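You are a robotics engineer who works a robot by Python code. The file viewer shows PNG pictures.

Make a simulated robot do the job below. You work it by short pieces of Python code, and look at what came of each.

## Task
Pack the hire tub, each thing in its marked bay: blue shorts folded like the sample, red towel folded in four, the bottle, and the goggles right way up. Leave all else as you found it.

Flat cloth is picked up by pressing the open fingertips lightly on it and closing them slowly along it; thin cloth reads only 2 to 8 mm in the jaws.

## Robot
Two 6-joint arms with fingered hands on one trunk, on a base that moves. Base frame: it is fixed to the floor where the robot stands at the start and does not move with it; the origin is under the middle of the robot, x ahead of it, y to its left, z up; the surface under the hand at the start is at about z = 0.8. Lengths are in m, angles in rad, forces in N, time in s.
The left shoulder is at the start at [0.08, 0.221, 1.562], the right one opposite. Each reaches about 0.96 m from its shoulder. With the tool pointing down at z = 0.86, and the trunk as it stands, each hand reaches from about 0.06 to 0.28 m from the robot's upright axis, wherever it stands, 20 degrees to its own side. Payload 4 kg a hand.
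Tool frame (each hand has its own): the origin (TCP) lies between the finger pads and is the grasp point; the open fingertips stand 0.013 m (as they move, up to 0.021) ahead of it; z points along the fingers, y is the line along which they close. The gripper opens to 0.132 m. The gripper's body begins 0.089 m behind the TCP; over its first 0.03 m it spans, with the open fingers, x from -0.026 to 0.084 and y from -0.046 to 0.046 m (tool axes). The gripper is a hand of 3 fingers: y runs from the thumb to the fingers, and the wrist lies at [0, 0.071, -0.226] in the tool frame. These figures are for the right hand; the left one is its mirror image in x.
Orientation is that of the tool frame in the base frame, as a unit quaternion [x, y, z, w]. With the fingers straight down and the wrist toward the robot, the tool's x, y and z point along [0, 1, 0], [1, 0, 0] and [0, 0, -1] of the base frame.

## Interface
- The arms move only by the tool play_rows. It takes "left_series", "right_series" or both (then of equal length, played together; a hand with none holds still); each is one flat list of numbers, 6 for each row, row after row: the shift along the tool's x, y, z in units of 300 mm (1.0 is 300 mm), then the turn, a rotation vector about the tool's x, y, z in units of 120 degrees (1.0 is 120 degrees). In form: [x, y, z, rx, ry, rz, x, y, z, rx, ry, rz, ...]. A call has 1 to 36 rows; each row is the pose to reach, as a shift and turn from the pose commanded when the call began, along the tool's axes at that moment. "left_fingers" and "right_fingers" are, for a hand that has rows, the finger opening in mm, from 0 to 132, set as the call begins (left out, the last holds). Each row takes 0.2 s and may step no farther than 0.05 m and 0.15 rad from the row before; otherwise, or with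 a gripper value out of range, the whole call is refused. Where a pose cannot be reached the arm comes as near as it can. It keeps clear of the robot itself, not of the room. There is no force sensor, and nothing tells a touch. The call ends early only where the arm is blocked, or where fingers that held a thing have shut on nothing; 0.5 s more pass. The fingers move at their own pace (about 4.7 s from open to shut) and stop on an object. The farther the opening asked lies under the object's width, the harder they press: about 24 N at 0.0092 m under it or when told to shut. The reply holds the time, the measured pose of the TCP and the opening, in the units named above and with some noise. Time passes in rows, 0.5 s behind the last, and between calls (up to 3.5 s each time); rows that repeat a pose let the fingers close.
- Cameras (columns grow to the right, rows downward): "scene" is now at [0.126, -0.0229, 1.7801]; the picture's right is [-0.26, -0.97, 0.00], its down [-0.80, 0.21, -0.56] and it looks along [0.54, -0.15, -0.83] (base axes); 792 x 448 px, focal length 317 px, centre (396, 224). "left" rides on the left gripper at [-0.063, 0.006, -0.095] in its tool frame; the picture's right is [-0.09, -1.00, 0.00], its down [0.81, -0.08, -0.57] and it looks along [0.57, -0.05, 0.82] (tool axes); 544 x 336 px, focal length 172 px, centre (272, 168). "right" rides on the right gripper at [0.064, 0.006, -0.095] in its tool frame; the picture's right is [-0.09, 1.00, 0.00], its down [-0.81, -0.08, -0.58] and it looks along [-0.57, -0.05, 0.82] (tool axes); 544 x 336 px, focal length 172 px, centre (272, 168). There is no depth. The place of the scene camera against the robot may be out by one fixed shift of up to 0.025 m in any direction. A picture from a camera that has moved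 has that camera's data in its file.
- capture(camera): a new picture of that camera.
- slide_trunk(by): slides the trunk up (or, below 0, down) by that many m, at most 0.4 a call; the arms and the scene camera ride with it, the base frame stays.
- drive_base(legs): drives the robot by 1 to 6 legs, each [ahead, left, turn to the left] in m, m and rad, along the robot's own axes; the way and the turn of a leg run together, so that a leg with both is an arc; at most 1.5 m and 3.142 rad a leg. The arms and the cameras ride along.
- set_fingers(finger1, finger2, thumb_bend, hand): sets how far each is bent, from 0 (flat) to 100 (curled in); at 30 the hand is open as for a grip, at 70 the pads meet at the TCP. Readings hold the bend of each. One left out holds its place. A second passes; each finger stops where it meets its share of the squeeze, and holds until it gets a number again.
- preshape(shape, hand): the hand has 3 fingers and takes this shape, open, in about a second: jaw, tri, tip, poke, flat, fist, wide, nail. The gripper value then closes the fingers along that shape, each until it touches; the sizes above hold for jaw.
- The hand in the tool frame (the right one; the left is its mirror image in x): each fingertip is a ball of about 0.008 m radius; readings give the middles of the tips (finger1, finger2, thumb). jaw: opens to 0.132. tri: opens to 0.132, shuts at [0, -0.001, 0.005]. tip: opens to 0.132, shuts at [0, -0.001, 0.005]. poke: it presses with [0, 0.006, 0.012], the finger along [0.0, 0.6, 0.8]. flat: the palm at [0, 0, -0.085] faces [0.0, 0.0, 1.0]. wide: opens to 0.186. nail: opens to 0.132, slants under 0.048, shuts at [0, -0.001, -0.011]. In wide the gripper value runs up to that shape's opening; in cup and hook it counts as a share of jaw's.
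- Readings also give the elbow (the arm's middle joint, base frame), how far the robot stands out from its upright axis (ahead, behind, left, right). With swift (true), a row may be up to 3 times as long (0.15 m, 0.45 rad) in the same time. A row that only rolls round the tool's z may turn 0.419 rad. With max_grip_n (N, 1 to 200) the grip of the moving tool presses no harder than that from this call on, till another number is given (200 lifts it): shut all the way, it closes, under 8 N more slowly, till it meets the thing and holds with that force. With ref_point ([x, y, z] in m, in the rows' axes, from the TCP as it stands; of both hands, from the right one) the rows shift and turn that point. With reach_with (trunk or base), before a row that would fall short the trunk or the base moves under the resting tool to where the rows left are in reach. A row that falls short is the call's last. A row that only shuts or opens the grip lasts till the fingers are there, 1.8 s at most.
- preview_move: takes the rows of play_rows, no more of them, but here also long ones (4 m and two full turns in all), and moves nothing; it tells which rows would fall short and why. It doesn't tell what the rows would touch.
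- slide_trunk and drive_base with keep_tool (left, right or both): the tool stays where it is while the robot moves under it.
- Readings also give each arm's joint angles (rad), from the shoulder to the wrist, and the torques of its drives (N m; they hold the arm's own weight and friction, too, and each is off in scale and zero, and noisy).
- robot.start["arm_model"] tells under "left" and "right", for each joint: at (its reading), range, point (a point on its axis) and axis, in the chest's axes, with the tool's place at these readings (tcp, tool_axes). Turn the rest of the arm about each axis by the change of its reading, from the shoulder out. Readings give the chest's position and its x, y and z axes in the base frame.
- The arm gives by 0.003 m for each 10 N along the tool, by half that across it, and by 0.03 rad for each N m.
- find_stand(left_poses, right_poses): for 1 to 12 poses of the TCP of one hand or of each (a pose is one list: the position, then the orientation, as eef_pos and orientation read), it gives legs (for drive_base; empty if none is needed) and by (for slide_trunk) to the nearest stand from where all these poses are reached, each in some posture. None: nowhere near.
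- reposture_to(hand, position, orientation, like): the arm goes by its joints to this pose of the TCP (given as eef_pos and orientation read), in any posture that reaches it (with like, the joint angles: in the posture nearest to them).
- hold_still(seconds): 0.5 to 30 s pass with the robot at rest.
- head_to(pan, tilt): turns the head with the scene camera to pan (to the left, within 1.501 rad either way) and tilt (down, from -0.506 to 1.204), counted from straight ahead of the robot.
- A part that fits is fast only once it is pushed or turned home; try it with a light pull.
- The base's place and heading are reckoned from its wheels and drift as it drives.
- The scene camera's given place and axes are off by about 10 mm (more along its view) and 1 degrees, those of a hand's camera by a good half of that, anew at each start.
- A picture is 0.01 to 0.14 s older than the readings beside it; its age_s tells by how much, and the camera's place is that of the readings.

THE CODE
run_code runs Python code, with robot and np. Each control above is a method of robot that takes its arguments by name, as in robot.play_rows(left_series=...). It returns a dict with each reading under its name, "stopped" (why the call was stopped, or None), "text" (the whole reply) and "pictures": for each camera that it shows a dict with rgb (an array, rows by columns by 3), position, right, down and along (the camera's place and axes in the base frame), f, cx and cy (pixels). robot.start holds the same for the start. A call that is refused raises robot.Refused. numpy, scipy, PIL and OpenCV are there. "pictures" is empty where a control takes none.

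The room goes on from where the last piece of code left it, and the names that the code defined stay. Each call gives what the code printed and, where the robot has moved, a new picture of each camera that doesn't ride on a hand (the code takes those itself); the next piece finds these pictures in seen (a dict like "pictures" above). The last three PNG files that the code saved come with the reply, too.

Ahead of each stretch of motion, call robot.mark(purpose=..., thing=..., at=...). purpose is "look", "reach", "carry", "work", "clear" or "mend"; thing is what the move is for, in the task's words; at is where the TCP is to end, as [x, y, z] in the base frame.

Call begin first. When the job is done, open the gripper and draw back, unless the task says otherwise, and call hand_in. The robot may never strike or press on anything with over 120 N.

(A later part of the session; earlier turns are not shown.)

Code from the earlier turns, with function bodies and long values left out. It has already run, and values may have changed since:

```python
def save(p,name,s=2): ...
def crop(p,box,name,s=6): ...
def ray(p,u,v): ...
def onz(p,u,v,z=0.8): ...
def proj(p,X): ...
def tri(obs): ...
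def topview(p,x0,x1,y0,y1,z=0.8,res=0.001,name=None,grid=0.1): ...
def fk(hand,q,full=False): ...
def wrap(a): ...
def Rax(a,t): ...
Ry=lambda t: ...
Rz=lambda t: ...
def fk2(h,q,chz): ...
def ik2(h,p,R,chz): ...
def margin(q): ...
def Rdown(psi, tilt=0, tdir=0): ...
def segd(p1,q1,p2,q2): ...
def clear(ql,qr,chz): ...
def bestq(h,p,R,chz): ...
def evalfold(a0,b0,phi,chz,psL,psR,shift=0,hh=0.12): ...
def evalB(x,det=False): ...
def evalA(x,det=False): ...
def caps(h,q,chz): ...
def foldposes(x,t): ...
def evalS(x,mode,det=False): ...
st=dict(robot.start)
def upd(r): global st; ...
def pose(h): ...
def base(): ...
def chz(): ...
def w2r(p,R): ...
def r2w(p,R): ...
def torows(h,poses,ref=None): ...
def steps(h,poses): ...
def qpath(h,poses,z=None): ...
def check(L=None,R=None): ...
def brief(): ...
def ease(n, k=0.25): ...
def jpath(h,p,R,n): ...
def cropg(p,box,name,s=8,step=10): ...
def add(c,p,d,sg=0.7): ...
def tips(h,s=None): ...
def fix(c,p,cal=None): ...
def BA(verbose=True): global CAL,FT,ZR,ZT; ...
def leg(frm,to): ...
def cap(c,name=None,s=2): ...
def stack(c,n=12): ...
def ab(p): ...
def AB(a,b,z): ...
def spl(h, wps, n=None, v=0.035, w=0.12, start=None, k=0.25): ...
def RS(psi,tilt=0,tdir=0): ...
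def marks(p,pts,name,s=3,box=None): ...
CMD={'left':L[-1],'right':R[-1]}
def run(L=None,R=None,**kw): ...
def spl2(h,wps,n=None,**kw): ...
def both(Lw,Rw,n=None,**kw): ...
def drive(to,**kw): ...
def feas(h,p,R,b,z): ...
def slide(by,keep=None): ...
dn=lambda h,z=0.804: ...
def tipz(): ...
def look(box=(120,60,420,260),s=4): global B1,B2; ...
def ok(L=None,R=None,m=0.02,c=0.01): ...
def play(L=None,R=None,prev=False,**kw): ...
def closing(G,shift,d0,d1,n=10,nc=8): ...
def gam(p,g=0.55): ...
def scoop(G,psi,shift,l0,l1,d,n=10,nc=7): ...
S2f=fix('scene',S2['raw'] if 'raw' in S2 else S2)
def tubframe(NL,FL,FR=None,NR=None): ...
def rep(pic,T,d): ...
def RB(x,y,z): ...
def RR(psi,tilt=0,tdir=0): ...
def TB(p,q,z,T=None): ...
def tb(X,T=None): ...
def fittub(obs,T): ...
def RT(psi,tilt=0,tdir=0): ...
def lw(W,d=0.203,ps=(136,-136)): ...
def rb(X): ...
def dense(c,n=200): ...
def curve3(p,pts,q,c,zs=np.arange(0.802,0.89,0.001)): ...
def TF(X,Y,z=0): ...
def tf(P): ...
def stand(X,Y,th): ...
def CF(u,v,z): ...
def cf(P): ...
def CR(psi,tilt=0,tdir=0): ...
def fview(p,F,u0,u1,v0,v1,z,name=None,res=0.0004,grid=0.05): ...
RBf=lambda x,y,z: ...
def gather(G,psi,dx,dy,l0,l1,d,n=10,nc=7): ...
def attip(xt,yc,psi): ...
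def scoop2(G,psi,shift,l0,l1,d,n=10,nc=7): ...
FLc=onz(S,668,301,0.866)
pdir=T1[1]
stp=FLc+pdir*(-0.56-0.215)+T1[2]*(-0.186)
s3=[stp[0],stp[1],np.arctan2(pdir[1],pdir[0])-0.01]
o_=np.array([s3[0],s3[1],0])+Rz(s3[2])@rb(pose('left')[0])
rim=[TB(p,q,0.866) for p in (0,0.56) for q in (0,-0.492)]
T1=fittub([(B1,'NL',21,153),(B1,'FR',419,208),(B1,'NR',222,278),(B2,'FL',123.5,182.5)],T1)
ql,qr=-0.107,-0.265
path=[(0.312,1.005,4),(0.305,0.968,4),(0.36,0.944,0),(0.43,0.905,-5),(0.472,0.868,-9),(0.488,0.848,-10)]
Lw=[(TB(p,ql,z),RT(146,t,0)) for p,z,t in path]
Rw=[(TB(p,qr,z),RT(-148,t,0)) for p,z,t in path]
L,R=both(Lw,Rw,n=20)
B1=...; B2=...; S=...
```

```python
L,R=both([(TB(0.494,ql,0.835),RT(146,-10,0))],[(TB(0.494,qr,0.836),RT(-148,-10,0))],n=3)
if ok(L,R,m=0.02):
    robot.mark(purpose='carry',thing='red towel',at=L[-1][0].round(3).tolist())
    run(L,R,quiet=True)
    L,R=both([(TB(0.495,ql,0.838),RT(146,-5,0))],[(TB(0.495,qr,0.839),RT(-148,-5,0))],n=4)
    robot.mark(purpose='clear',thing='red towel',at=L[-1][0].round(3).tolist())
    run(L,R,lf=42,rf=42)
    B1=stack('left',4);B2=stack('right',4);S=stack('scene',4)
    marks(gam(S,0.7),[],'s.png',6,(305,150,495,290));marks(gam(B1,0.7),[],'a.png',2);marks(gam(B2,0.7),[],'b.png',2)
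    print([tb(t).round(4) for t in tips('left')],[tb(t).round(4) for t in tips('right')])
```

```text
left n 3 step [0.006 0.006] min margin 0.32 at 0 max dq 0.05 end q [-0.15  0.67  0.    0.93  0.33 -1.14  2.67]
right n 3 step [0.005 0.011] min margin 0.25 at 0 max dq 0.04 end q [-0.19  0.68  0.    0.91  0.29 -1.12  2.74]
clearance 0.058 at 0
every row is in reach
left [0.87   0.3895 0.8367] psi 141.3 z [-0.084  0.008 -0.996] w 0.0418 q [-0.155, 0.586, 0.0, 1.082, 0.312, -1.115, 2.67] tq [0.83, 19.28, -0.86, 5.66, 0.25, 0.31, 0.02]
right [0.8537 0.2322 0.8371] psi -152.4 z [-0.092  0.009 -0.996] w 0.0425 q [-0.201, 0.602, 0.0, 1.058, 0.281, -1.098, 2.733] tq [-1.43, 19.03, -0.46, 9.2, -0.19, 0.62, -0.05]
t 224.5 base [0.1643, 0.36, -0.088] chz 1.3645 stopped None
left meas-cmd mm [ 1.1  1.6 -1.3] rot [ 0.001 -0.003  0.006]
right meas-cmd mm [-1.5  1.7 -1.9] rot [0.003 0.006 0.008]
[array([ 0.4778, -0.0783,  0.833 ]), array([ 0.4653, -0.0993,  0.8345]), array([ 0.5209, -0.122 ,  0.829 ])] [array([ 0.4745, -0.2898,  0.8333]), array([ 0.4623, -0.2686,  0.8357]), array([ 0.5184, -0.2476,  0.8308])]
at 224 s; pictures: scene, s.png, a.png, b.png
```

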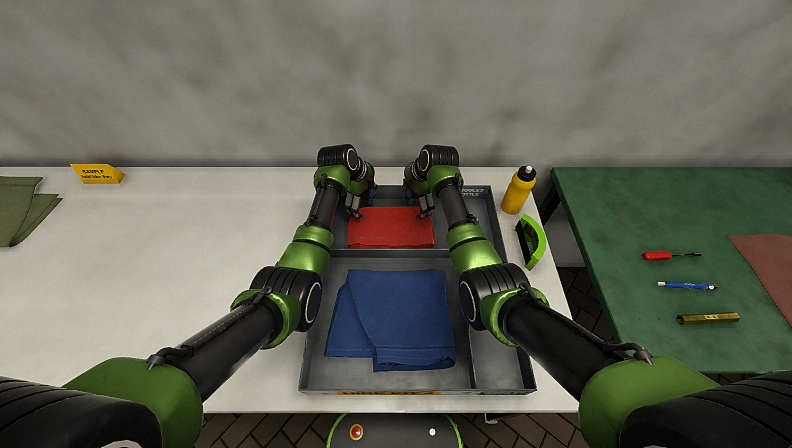

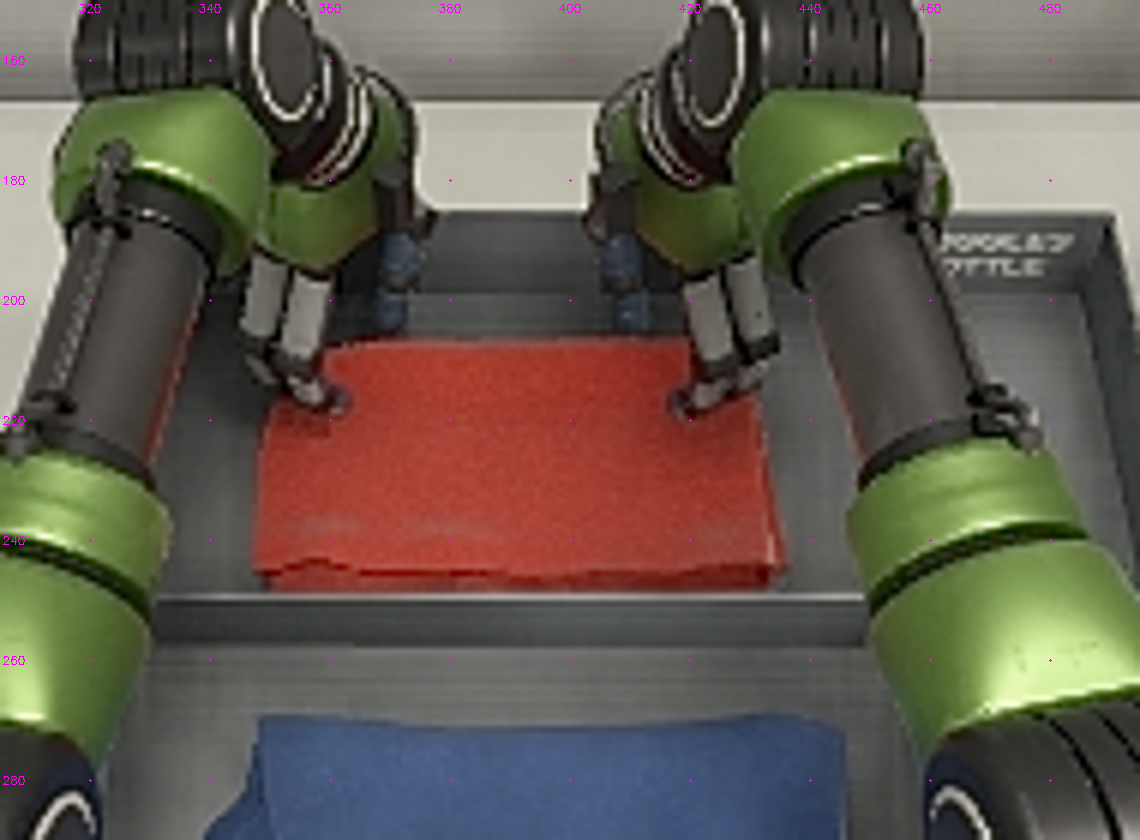

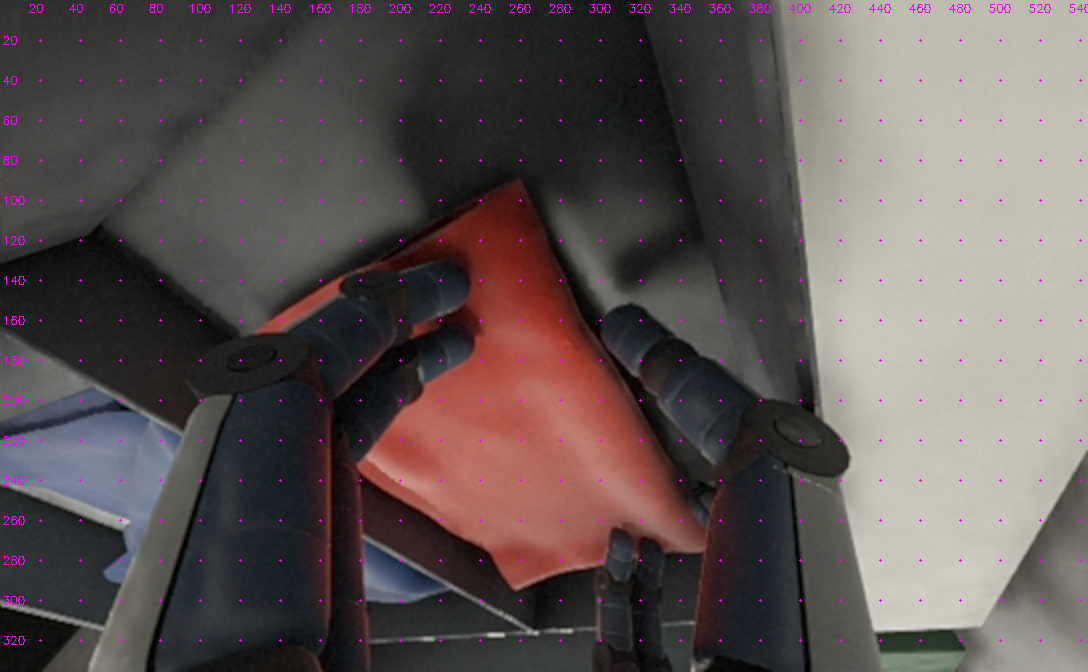

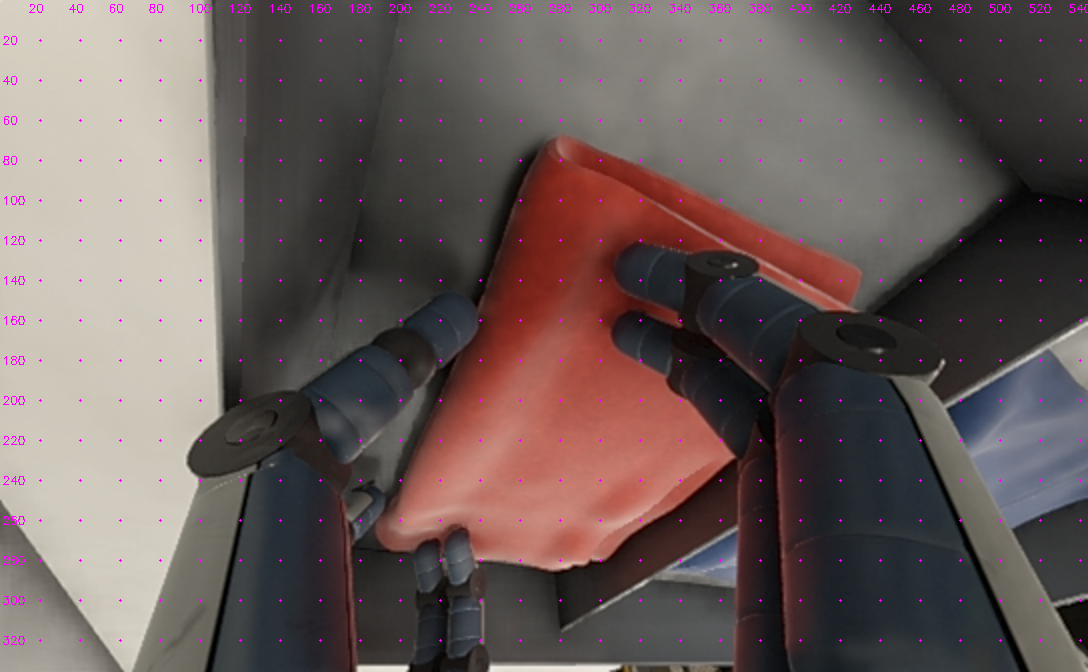

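```python
S=stack('scene',12)
cropg(S,(490,155,565,280),'s.png',9,10)
cropg(S2f,(565,295,670,395),'a.png',9,10)
print('bottle base',tb(onz(S,511,205.5,0.802)).round(3),'top',tb(onz(S,529,168,0.977)).round(3))
for u,v in [(523,215),(530,268),(545,243),(516,230)]: print(u,v,[tb(onz(S,u,v,z)).round(3) for z in (0.802,0.875)])
print('table right edge',tb(onz(S,560,270,0.802)).round(3),'green',tb(onz(S,590,270,0.802)).round(3))
print('leg foot',tb(onz(S,492,421,0.0)).round(3))
```

```text
bottle base [ 0.537 -0.567  0.802] top [ 0.529 -0.562  0.977]
523 215 [array([ 0.5  , -0.597,  0.802]), array([ 0.446, -0.56 ,  0.875])]
530 268 [array([ 0.316, -0.574,  0.802]), array([ 0.279, -0.54 ,  0.875])]
545 243 [array([ 0.398, -0.638,  0.802]), array([ 0.353, -0.597,  0.875])]
516 230 [array([ 0.444, -0.563,  0.802]), array([ 0.395, -0.529,  0.875])]
table right edge [ 0.31  -0.656  0.802] green [ 0.31  -0.739  0.802]
leg foot [-0.003 -0.614  0.   ]
at 224 s; pictures: s.png, a.png
```

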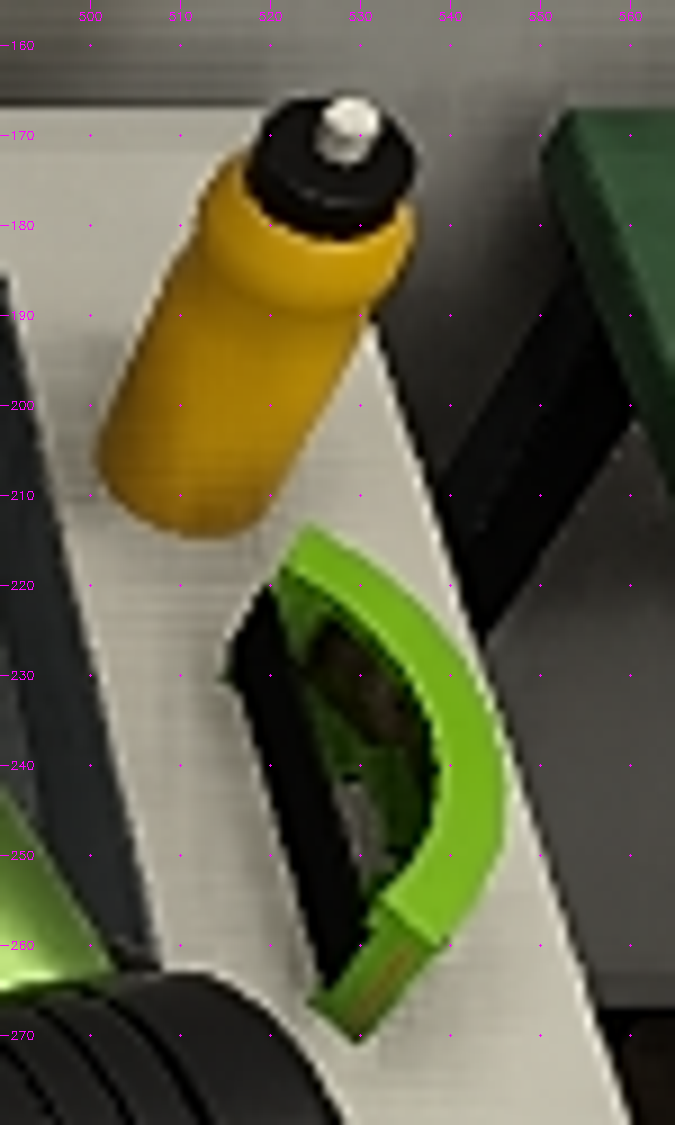

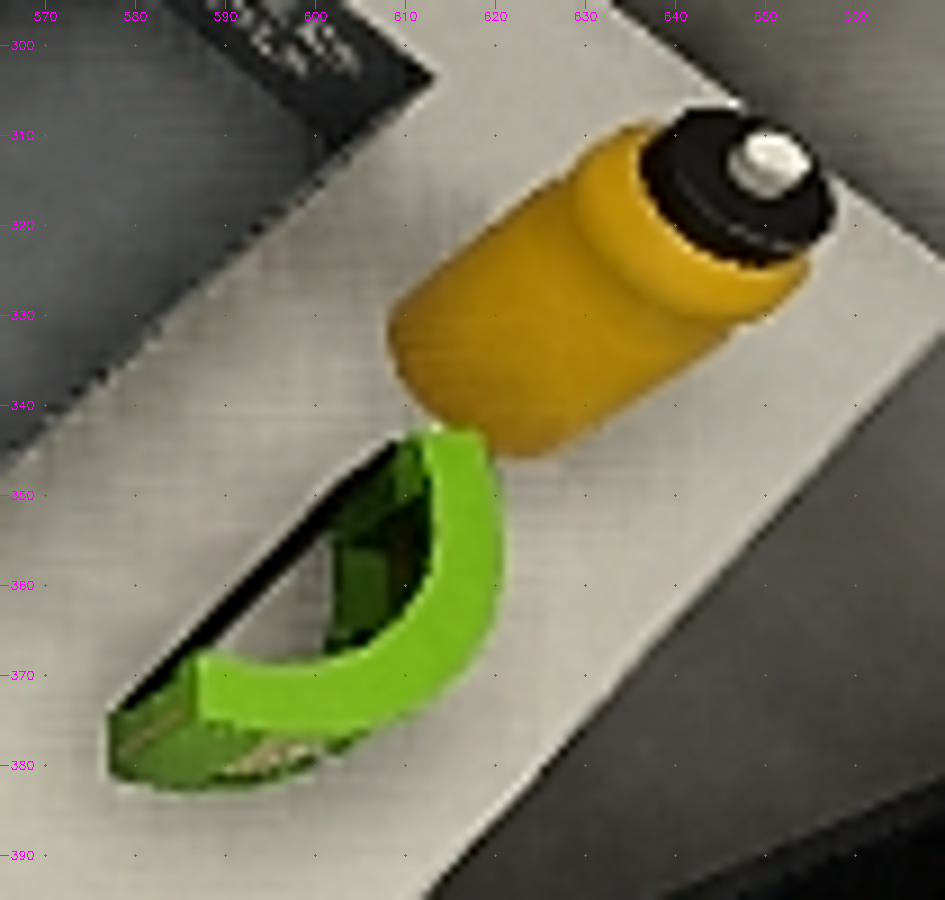

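```python
print('FR by scene',tb(onz(S,490.5,185.5,0.866)).round(3))
L1,R1=both([(TB(0.497,ql,0.895),RT(146,-2,0))],[(TB(0.497,qr,0.895),RT(-148,-2,0))],n=3,k=0.01)
Lw=[(TB(0.497,ql,0.875),RT(146,-3,0)),(TB(0.48,-0.09,0.93),RT(144,0,0)),(RB(0.52,0.28,1.02),RR(135,10,0))]
Rw=[(TB(0.497,qr,0.875),RT(-148,-3,0)),(TB(0.495,-0.30,0.95),RT(-143,0,0)),(TB(0.51,-0.43,1.025),RT(-128,0,0)),(TB(0.533,-0.565,1.03),RT(-115,0,0))]
L,R=both(Lw,Rw,n=15)
if ok(L,R,m=0.05):
    robot.mark(purpose='clear',thing='red towel',at=R[3][0].round(3).tolist())
    run(L[:4],R[:4],quiet=True) if False else None
    print([tb(r[0]).round(3) for r in R[:7]])
```

```text
FR by scene [ 0.565 -0.491  0.866]
left n 15 step [0.032 0.029] min margin 0.21 at 14 max dq 0.12 end q [ 0.3   0.2   0.    2.21  0.67 -1.8   2.38]
right n 15 step [0.034 0.055] min margin 0.24 at 1 max dq 0.10 end q [ 0.33  0.95  0.    0.96  0.71 -1.76  1.87]
clearance 0.058 at 0
every row is in reach
[array([ 0.496, -0.265,  0.851]), array([ 0.497, -0.265,  0.872]), array([ 0.496, -0.27 ,  0.9  ]), array([ 0.495, -0.285,  0.93 ]), array([ 0.495, -0.303,  0.954]), array([ 0.497, -0.325,  0.975]), array([ 0.5  , -0.352,  0.995])]
at 224 s; pictures: scene
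```

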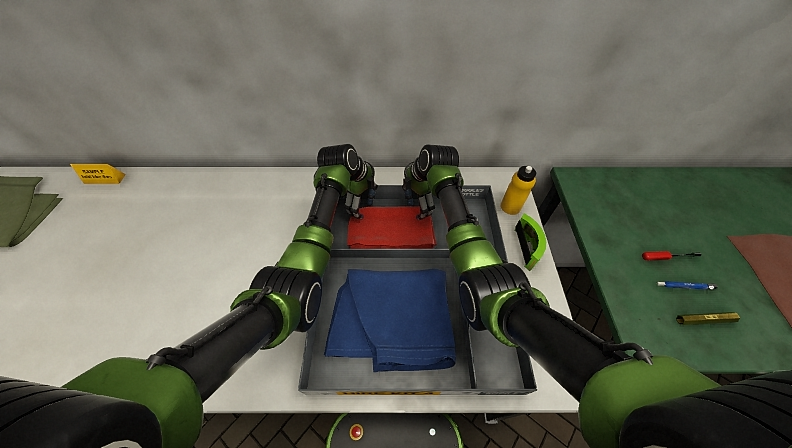

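```python
L1,R1=both([(TB(0.496,ql,0.90),RT(146,-2,0))],[(TB(0.496,qr-0.003,0.90),RT(-147,-2,0))],n=3)
if ok(L1,R1,m=0.05):
    robot.mark(purpose='clear',thing='red towel',at=R1[-1][0].round(3).tolist())
    run(L1,R1,quiet=True)
    L,R=both([(TB(0.47,-0.07,0.95),RT(143,2,0)),(RB(0.52,0.28,1.02),RR(135,10,0))],[(TB(0.497,-0.32,0.97),RT(-141,0,0)),(TB(0.51,-0.44,1.025),RT(-128,0,0)),(TB(0.53,-0.566,1.03),RT(-115,0,0))],n=12)
    if ok(L,R,m=0.05):
        robot.mark(purpose='reach',thing='bottle',at=R[-1][0].round(3).tolist())
        run(L,R,rf=84)
        B1=stack('left',4);B2=stack('right',8);S=stack('scene',8)
        marks(gam(S,0.7),[],'s.png',5,(300,140,570,300));marks(gam(B2,0.7),[],'b.png',3)
```

```text
left n 3 step [0.024 0.02 ] min margin 0.29 at 2 max dq 0.08 end q [-0.16  0.58  0.    1.27  0.29 -1.24  2.71]
right n 3 step [0.024 0.022] min margin 0.25 at 2 max dq 0.08 end q [-0.19  0.59  0.    1.25  0.27 -1.22  2.75]
clearance 0.059 at 0
every row is in reach
left n 12 step [0.031 0.037] min margin 0.21 at 11 max dq 0.11 end q [ 0.3   0.2   0.    2.21  0.67 -1.8   2.38]
right n 12 step [0.035 0.06 ] min margin 0.24 at 11 max dq 0.11 end q [ 0.33  0.94  0.    0.97  0.71 -1.77  1.88]
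clearance 0.074 at 0
every row is in reach
left [0.7061 0.5931 1.0181] psi 129.6 z [ 0.177 -0.016 -0.984] w 0.0416 q [0.307, 0.183, 0.0, 2.229, 0.674, -1.789, 2.374] tq [0.75, 11.81, -0.78, 3.9, 0.26, 0.43, 0.03]
right [ 0.8649 -0.0719  1.0277] psi -119.7 z [-0.012  0.003 -1.   ] w 0.0838 q [0.325, 0.946, 0.0, 0.969, 0.71, -1.777, 1.878] tq [-0.88, 24.01, -0.91, 8.78, -0.06, 0.51, -0.13]
t 228.5 base [0.1643, 0.36, -0.088] chz 1.3645 stopped None
left meas-cmd mm [-0.8 -0.1 -1.9] rot [-0.001 -0.005  0.001]
right meas-cmd mm [ 0.8  0.5 -2.3] rot [0.003 0.012 0.005]
at 229 s; pictures: scene, s.png, b.png
```

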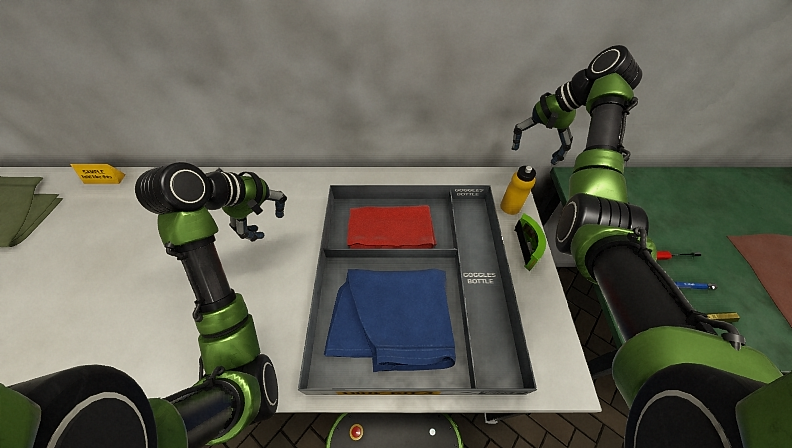

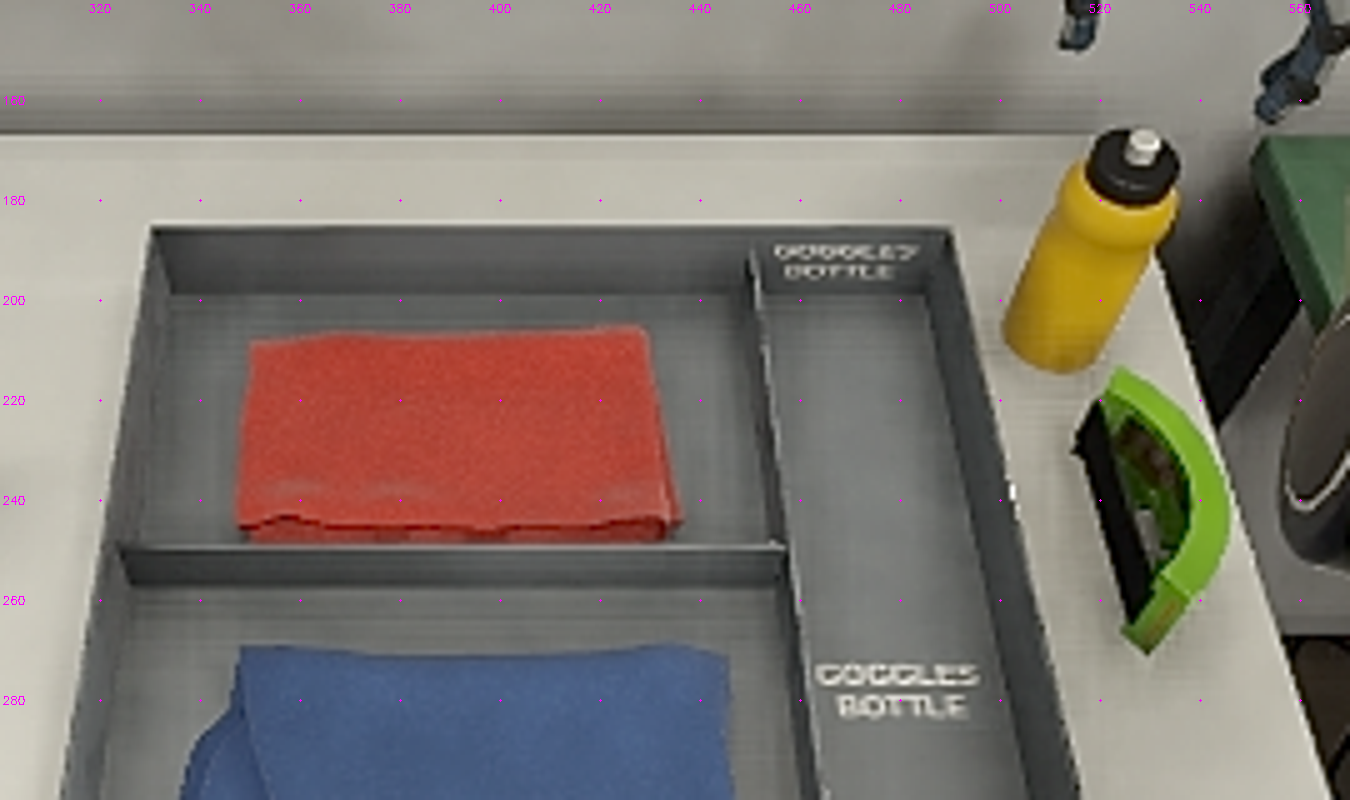

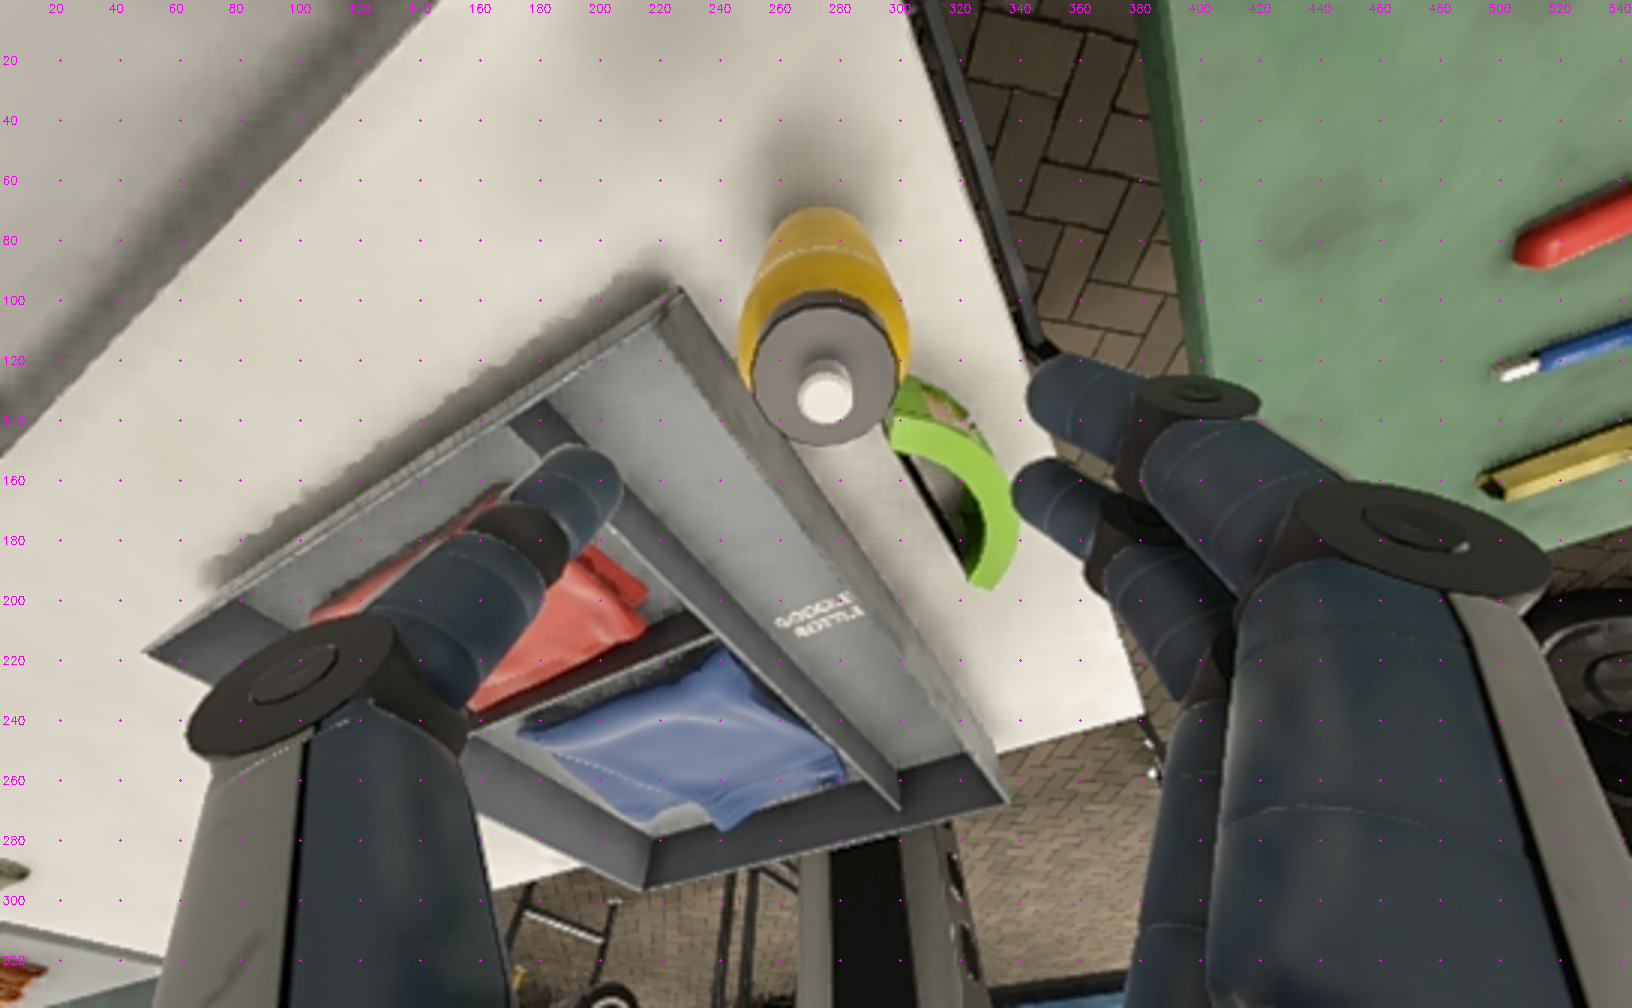

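```python
T2=fittub([(B2,'FR',226.5,95),(B2,'FL',48,217),(B2,'NR',337,268),(B2,'NL',214,297)],T1)
for n,o in [('nozzle',[(S,528.8,168.2),(B2,275.3,132.7)]),('cap top',[(S,527,171.7),(B2,275,124.5)]),('gog far outer',[(S,524,213),(B2,296,140.5)]),('gog far inner',[(S,521,217.5),(B2,297.5,150)]),('gog near outer',[(S,538.5,259.5),(B2,330,196.5)]),('gog near inner',[(S,532.5,255),(B2,322.5,193)])]:
    X,r=tri(o);print(n,tb(X).round(3),tb(X,T2).round(3),r)
for z in (0.955,0.96,0.965):
    a=onz(B2,251,125,z);b=onz(B2,299,124,z);print(z,tb((a+b)/2).round(4),np.linalg.norm(a-b).round(4))
def circ(c,r,z): return [TB(c[0]+r*np.cos(t),c[1]+r*np.sin(t),z) for t in np.arange(0,6.28,0.4)]
cropg(gam(B2,0.7),(235,60,350,205),'b.png',8,10)
```

```text
[ 0.3929  0.5303 -0.1022] [-1.4  3.2 -0.1 -5.2  2.8 -2.1  0.6 -1.6]
nozzle [ 0.526 -0.563  0.978] [ 0.527 -0.549  0.978] [array([0.8, 0.3]), array([-2.6, -0. ])]
cap top [ 0.528 -0.564  0.963] [ 0.528 -0.55   0.963] [array([0.8, 0.3]), array([-2.5, -0. ])]
gog far outer [ 0.455 -0.566  0.872] [ 0.455 -0.553  0.872] [array([-0.3, -0. ]), array([ 0.5, -0. ])]
gog far inner [ 0.439 -0.558  0.871] [ 0.439 -0.545  0.871] [array([0.9, 0.3]), array([-1.5, -0. ])]
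gog near outer [ 0.306 -0.571  0.869] [ 0.307 -0.56   0.869] [array([-0.1,  0. ]), array([0.1, 0. ])]
gog near inner [ 0.321 -0.56   0.867] [ 0.321 -0.549  0.867] [array([0.2, 0.1]), array([-0.2, -0. ])]
0.955 [ 0.524  -0.5646  0.955 ] 0.0472
0.96 [ 0.5257 -0.5655  0.96  ] 0.0457
0.965 [ 0.5275 -0.5664  0.965 ] 0.0443
at 229 s; pictures: b.png
```

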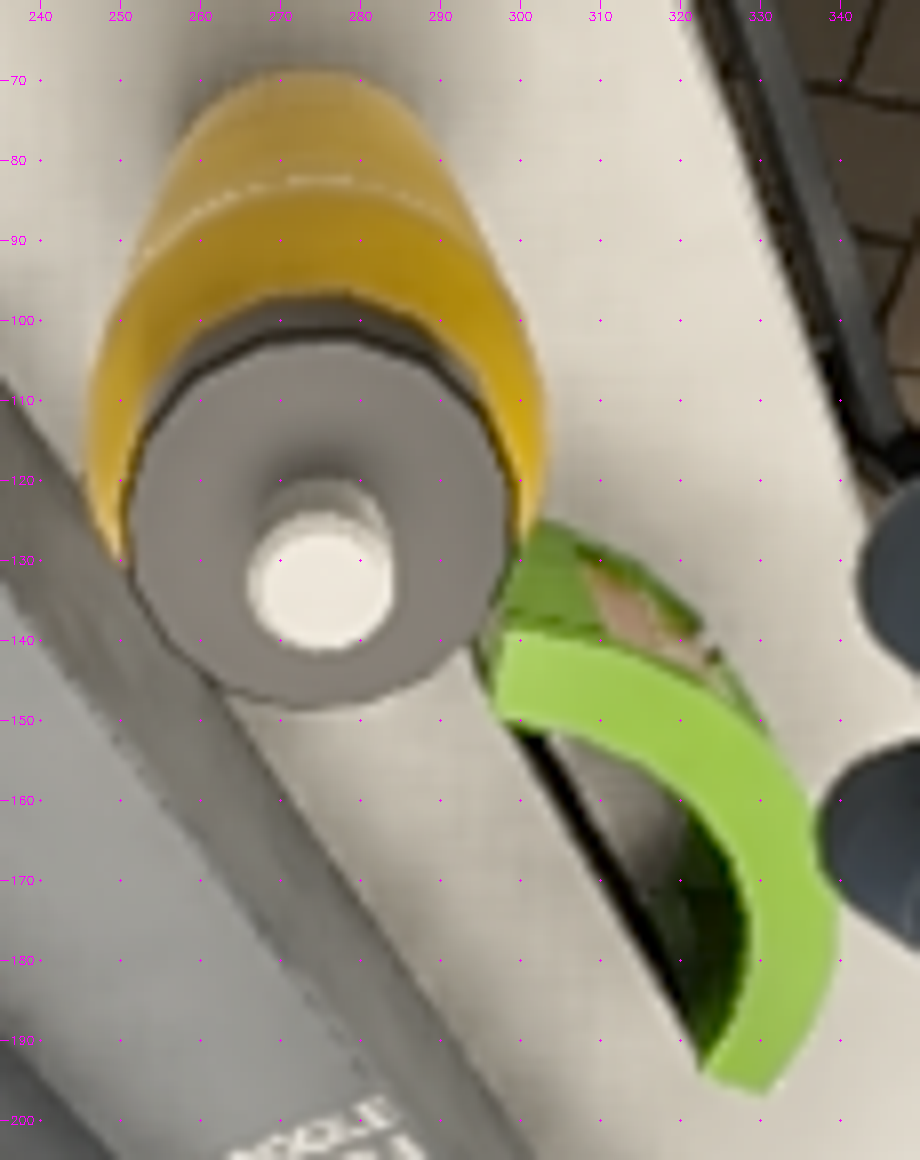

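```python
rim=[TB(p,q,0.866) for p in (0,0.56) for q in (0,-0.492)]+[TB(0.556,-0.3705,0.85),TB(0.004,-0.3705,0.85),TB(0.343,-0.3705,0.85),TB(0.556,-0.488,0.806)]
marks(gam(B2,0.7),rim,'b.png',4,(30,70,360,310));marks(gam(S,0.7),rim,'s.png',4,(280,160,570,410));marks(gam(B1,0.7),rim,'a.png',2)
for u,v in [(226.5,95),(48,217),(337,268),(214,297),(285,187)]: print(tb(onz(B2,u,v,0.866)).round(3))
print(tb(onz(B2,170,141,0.85)).round(3),tb(onz(B2,300,270,0.85)).round(3),tb(onz(B2,240,213,0.85)).round(3))
print([tb(onz(B2,u,v,0.802)).round(3) for u,v in [(146,0),(0,152),(302,0),(381,238)]])
```

```text
[ 0.563 -0.511  0.866]
[0.56  0.005 0.866]
[-0.008 -0.486  0.866]
[-0.003  0.007  0.866]
[ 0.372 -0.503  0.866]
[ 0.552 -0.374  0.85 ] [ 0.002 -0.368  0.85 ] [ 0.339 -0.367  0.85 ]
[array([ 0.706, -0.473,  0.802]), array([ 0.709, -0.002,  0.802]), array([ 0.602, -0.652,  0.802]), array([-0.029, -0.644,  0.802])]
at 229 s; pictures: b.png, s.png, a.png
```

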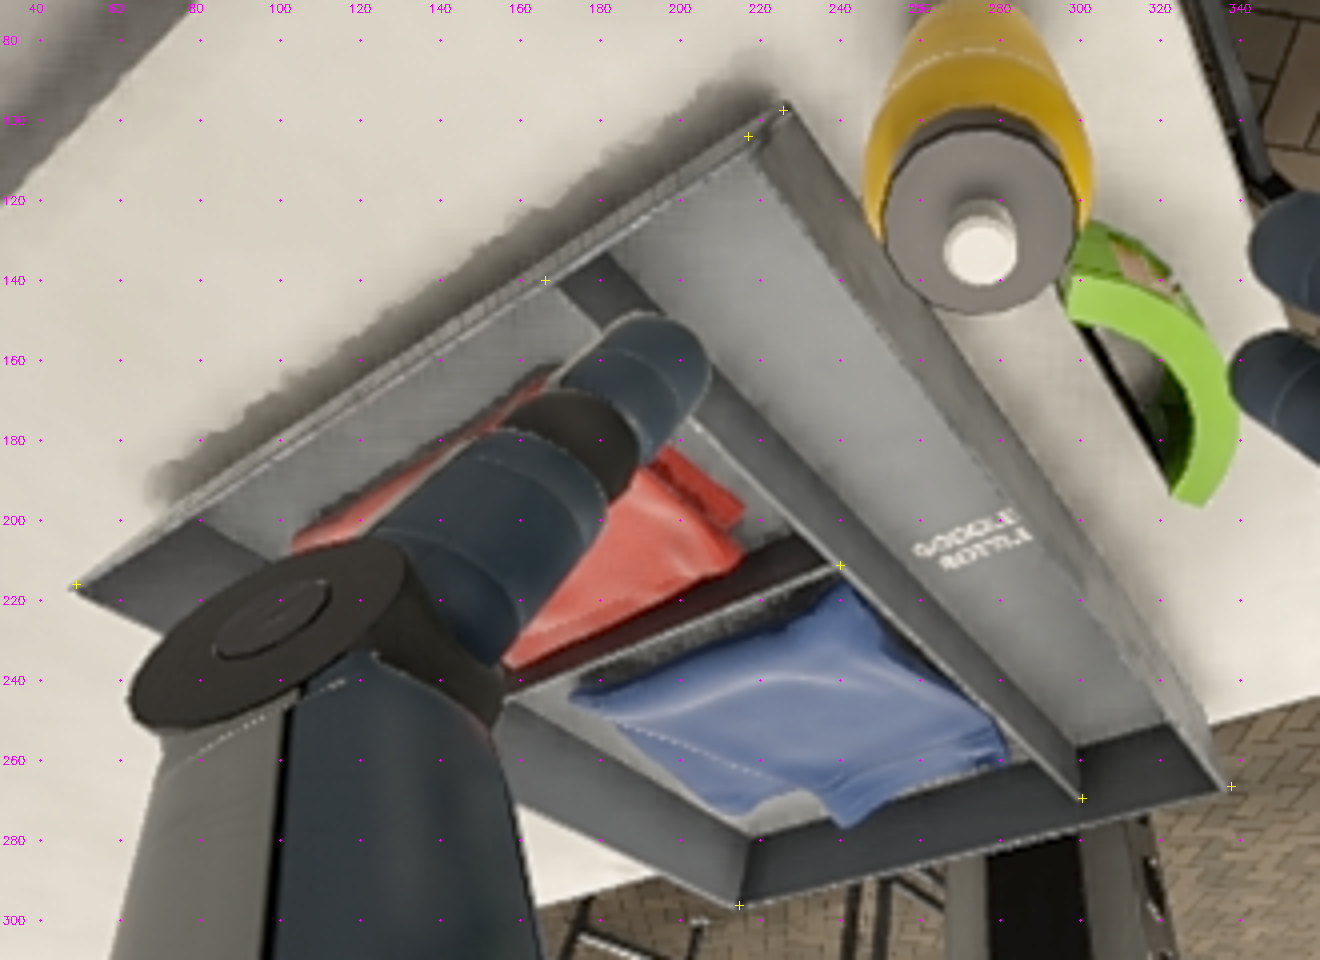

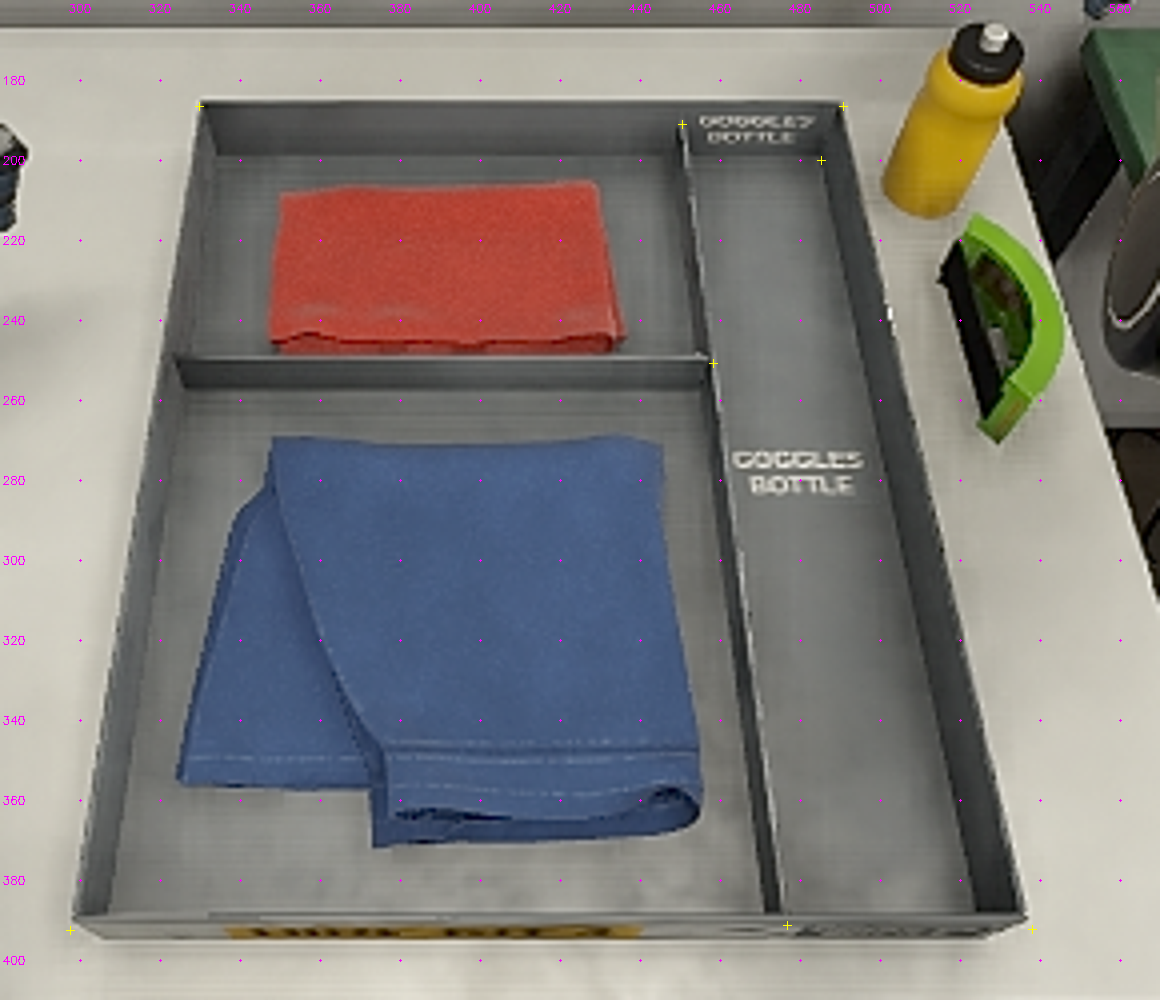

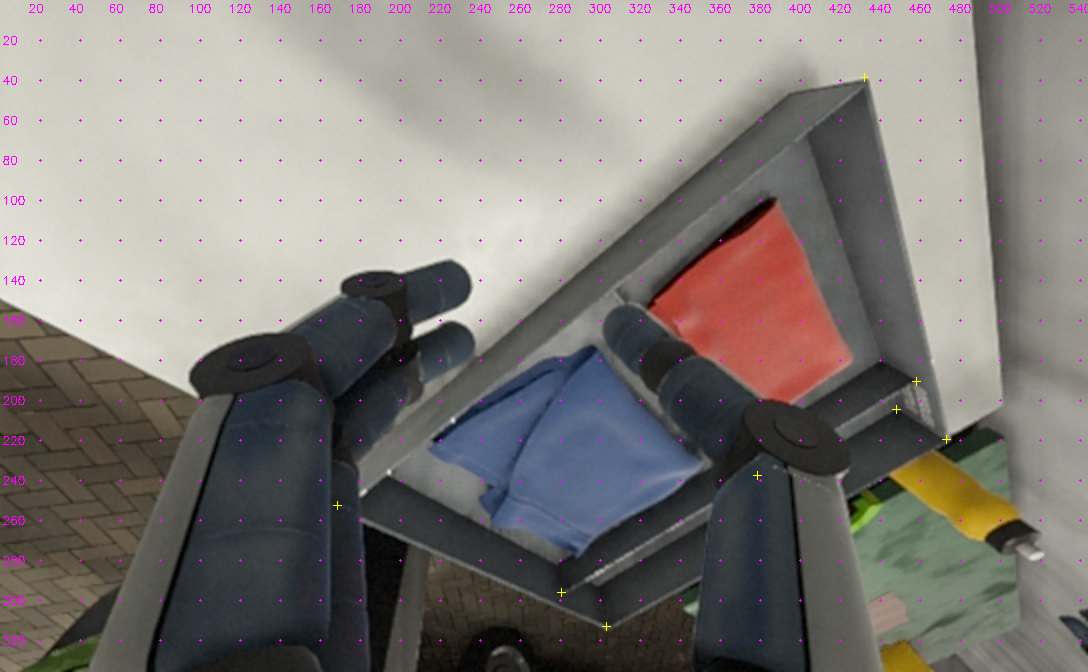

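```python
Rb_=RT(-115,0,0)
R=spl2('right',[(TB(0.5255,-0.5658,0.99),Rb_),(TB(0.5255,-0.5658,0.9585),Rb_)],5)
if ok(None,R,m=0.05):
    robot.mark(purpose='reach',thing='bottle',at=R[-1][0].round(3).tolist())
    run(None,R,rf=66)
    B2=stack('right',3);S=stack('scene',3);marks(gam(B2,0.7),tips('right'),'b.png',4,(150,40,400,260));marks(gam(S,0.7),tips('right'),'s.png',8,(480,110,580,225))
    print([tb(t).round(4) for t in tips('right')])
```

```text
right n 5 step [0.017 0.013] min margin 0.25 at 0 max dq 0.03 end q [ 0.33  0.88  0.    0.89  0.7  -1.65  1.78]
clearance 0.282 at 0
every row is in reach
left [0.7066 0.5932 1.0181] psi 129.7 z [ 0.177 -0.014 -0.984] w 0.0416 q [0.307, 0.183, 0.0, 2.227, 0.672, -1.789, 2.374] tq [0.78, 11.14, -1.04, 4.47, 0.34, 0.48, 0.02]
right [ 0.8605 -0.0715  0.9559] psi -119.8 z [-0.012  0.003 -1.   ] w 0.0653 q [0.326, 0.883, 0.0, 0.88, 0.695, -1.66, 1.778] tq [-1.06, 22.62, -0.08, 8.63, 0.1, 0.45, -0.1]
t 230.0 base [0.1643, 0.36, -0.088] chz 1.3645 stopped None
right meas-cmd mm [ 0.8  0.4 -2.6] rot [0.003 0.012 0.003]
[array([ 0.5197, -0.6063,  0.9516]), array([ 0.4985, -0.5972,  0.9517]), array([ 0.5437, -0.5281,  0.9512])]
at 230 s; pictures: scene, b.png, s.png
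```

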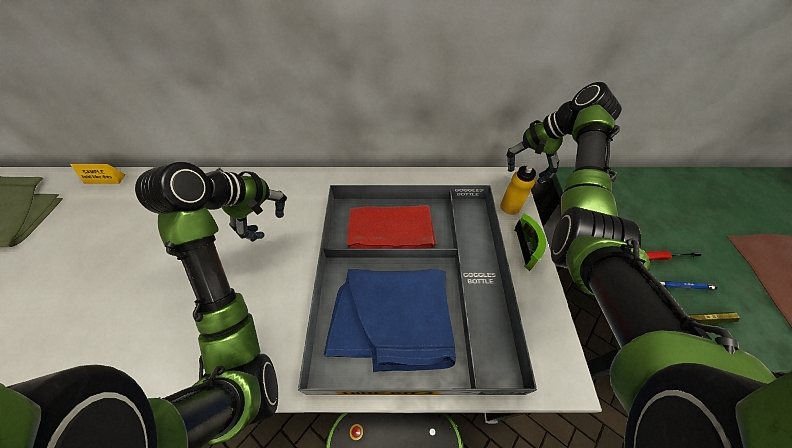

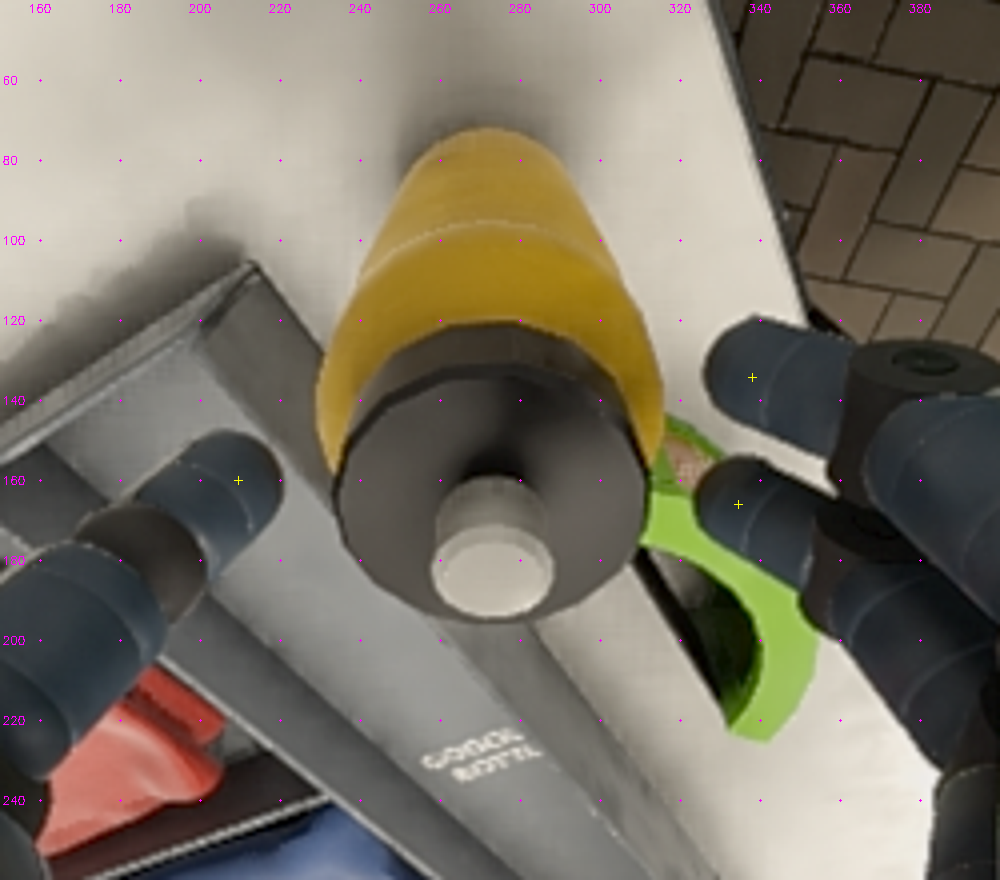

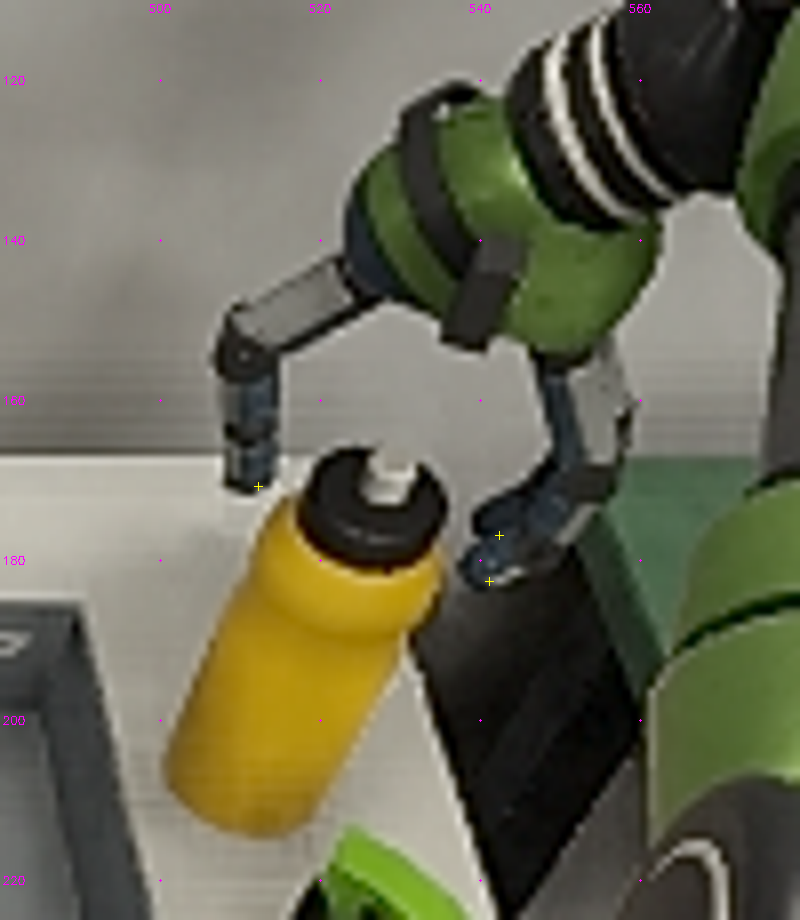

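```python
for z in (0.955,0.96,0.965,0.97):
    a=onz(B2,233.5,164,z);b=onz(B2,312.5,162,z);print(z,tb((a+b)/2).round(4),np.linalg.norm(a-b).round(4))
e=onz(B2,272,131.5,0.961);o_,d_=ray(B2,272,120);t_=np.linalg.lstsq(d_[:2,None],(e-o_)[:2],rcond=None)[0];print('cap bottom z',(o_+d_*t_)[2])
```

```text
0.955 [ 0.5233 -0.564   0.955 ] 0.0501
0.96 [ 0.5263 -0.5657  0.96  ] 0.0473
0.965 [ 0.5292 -0.5674  0.965 ] 0.0445
0.97 [ 0.5322 -0.569   0.97  ] 0.0418
cap bottom z 0.9442123046949356
at 230 s; pictures: none, as the robot has not moved
```

```python
robot.mark(purpose='reach',thing='bottle',at=CMD['right'][0].round(3).tolist())
run(None,[CMD['right']],rf=0,max_grip_n=18)
B2=stack('right',3);marks(gam(B2,0.7),tips('right'),'b.png',4,(150,40,400,260))
print([tb(t).round(4) for t in tips('right')],st['right_fingertips'])
```

```text
left [0.7065 0.5932 1.0181] psi 129.7 z [ 0.177 -0.014 -0.984] w 0.0416 q [0.307, 0.183, 0.0, 2.227, 0.672, -1.789, 2.374] tq [0.72, 11.35, -0.75, 4.35, 0.34, 0.49, -0.01]
right [ 0.8604 -0.0714  0.956 ] psi -119.8 z [-0.012  0.003 -1.   ] w 0.04 q [0.326, 0.883, 0.0, 0.881, 0.695, -1.662, 1.778] tq [-1.67, 22.9, -0.19, 9.32, 0.16, 0.47, -0.04]
t 231.8 base [0.1643, 0.36, -0.088] chz 1.3645 stopped None
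right meas-cmd mm [ 0.7  0.5 -2.5] rot [0.003 0.012 0.003]
[array([ 0.5259, -0.5945,  0.9512]), array([ 0.5029, -0.5874,  0.951 ]), array([ 0.538 , -0.5397,  0.9521])] [[0.0121, 0.0266, 0.0047], [-0.0118, 0.0298, 0.0052], [0.0, -0.0282, 0.0038]]
at 232 s; pictures: scene, b.png
```

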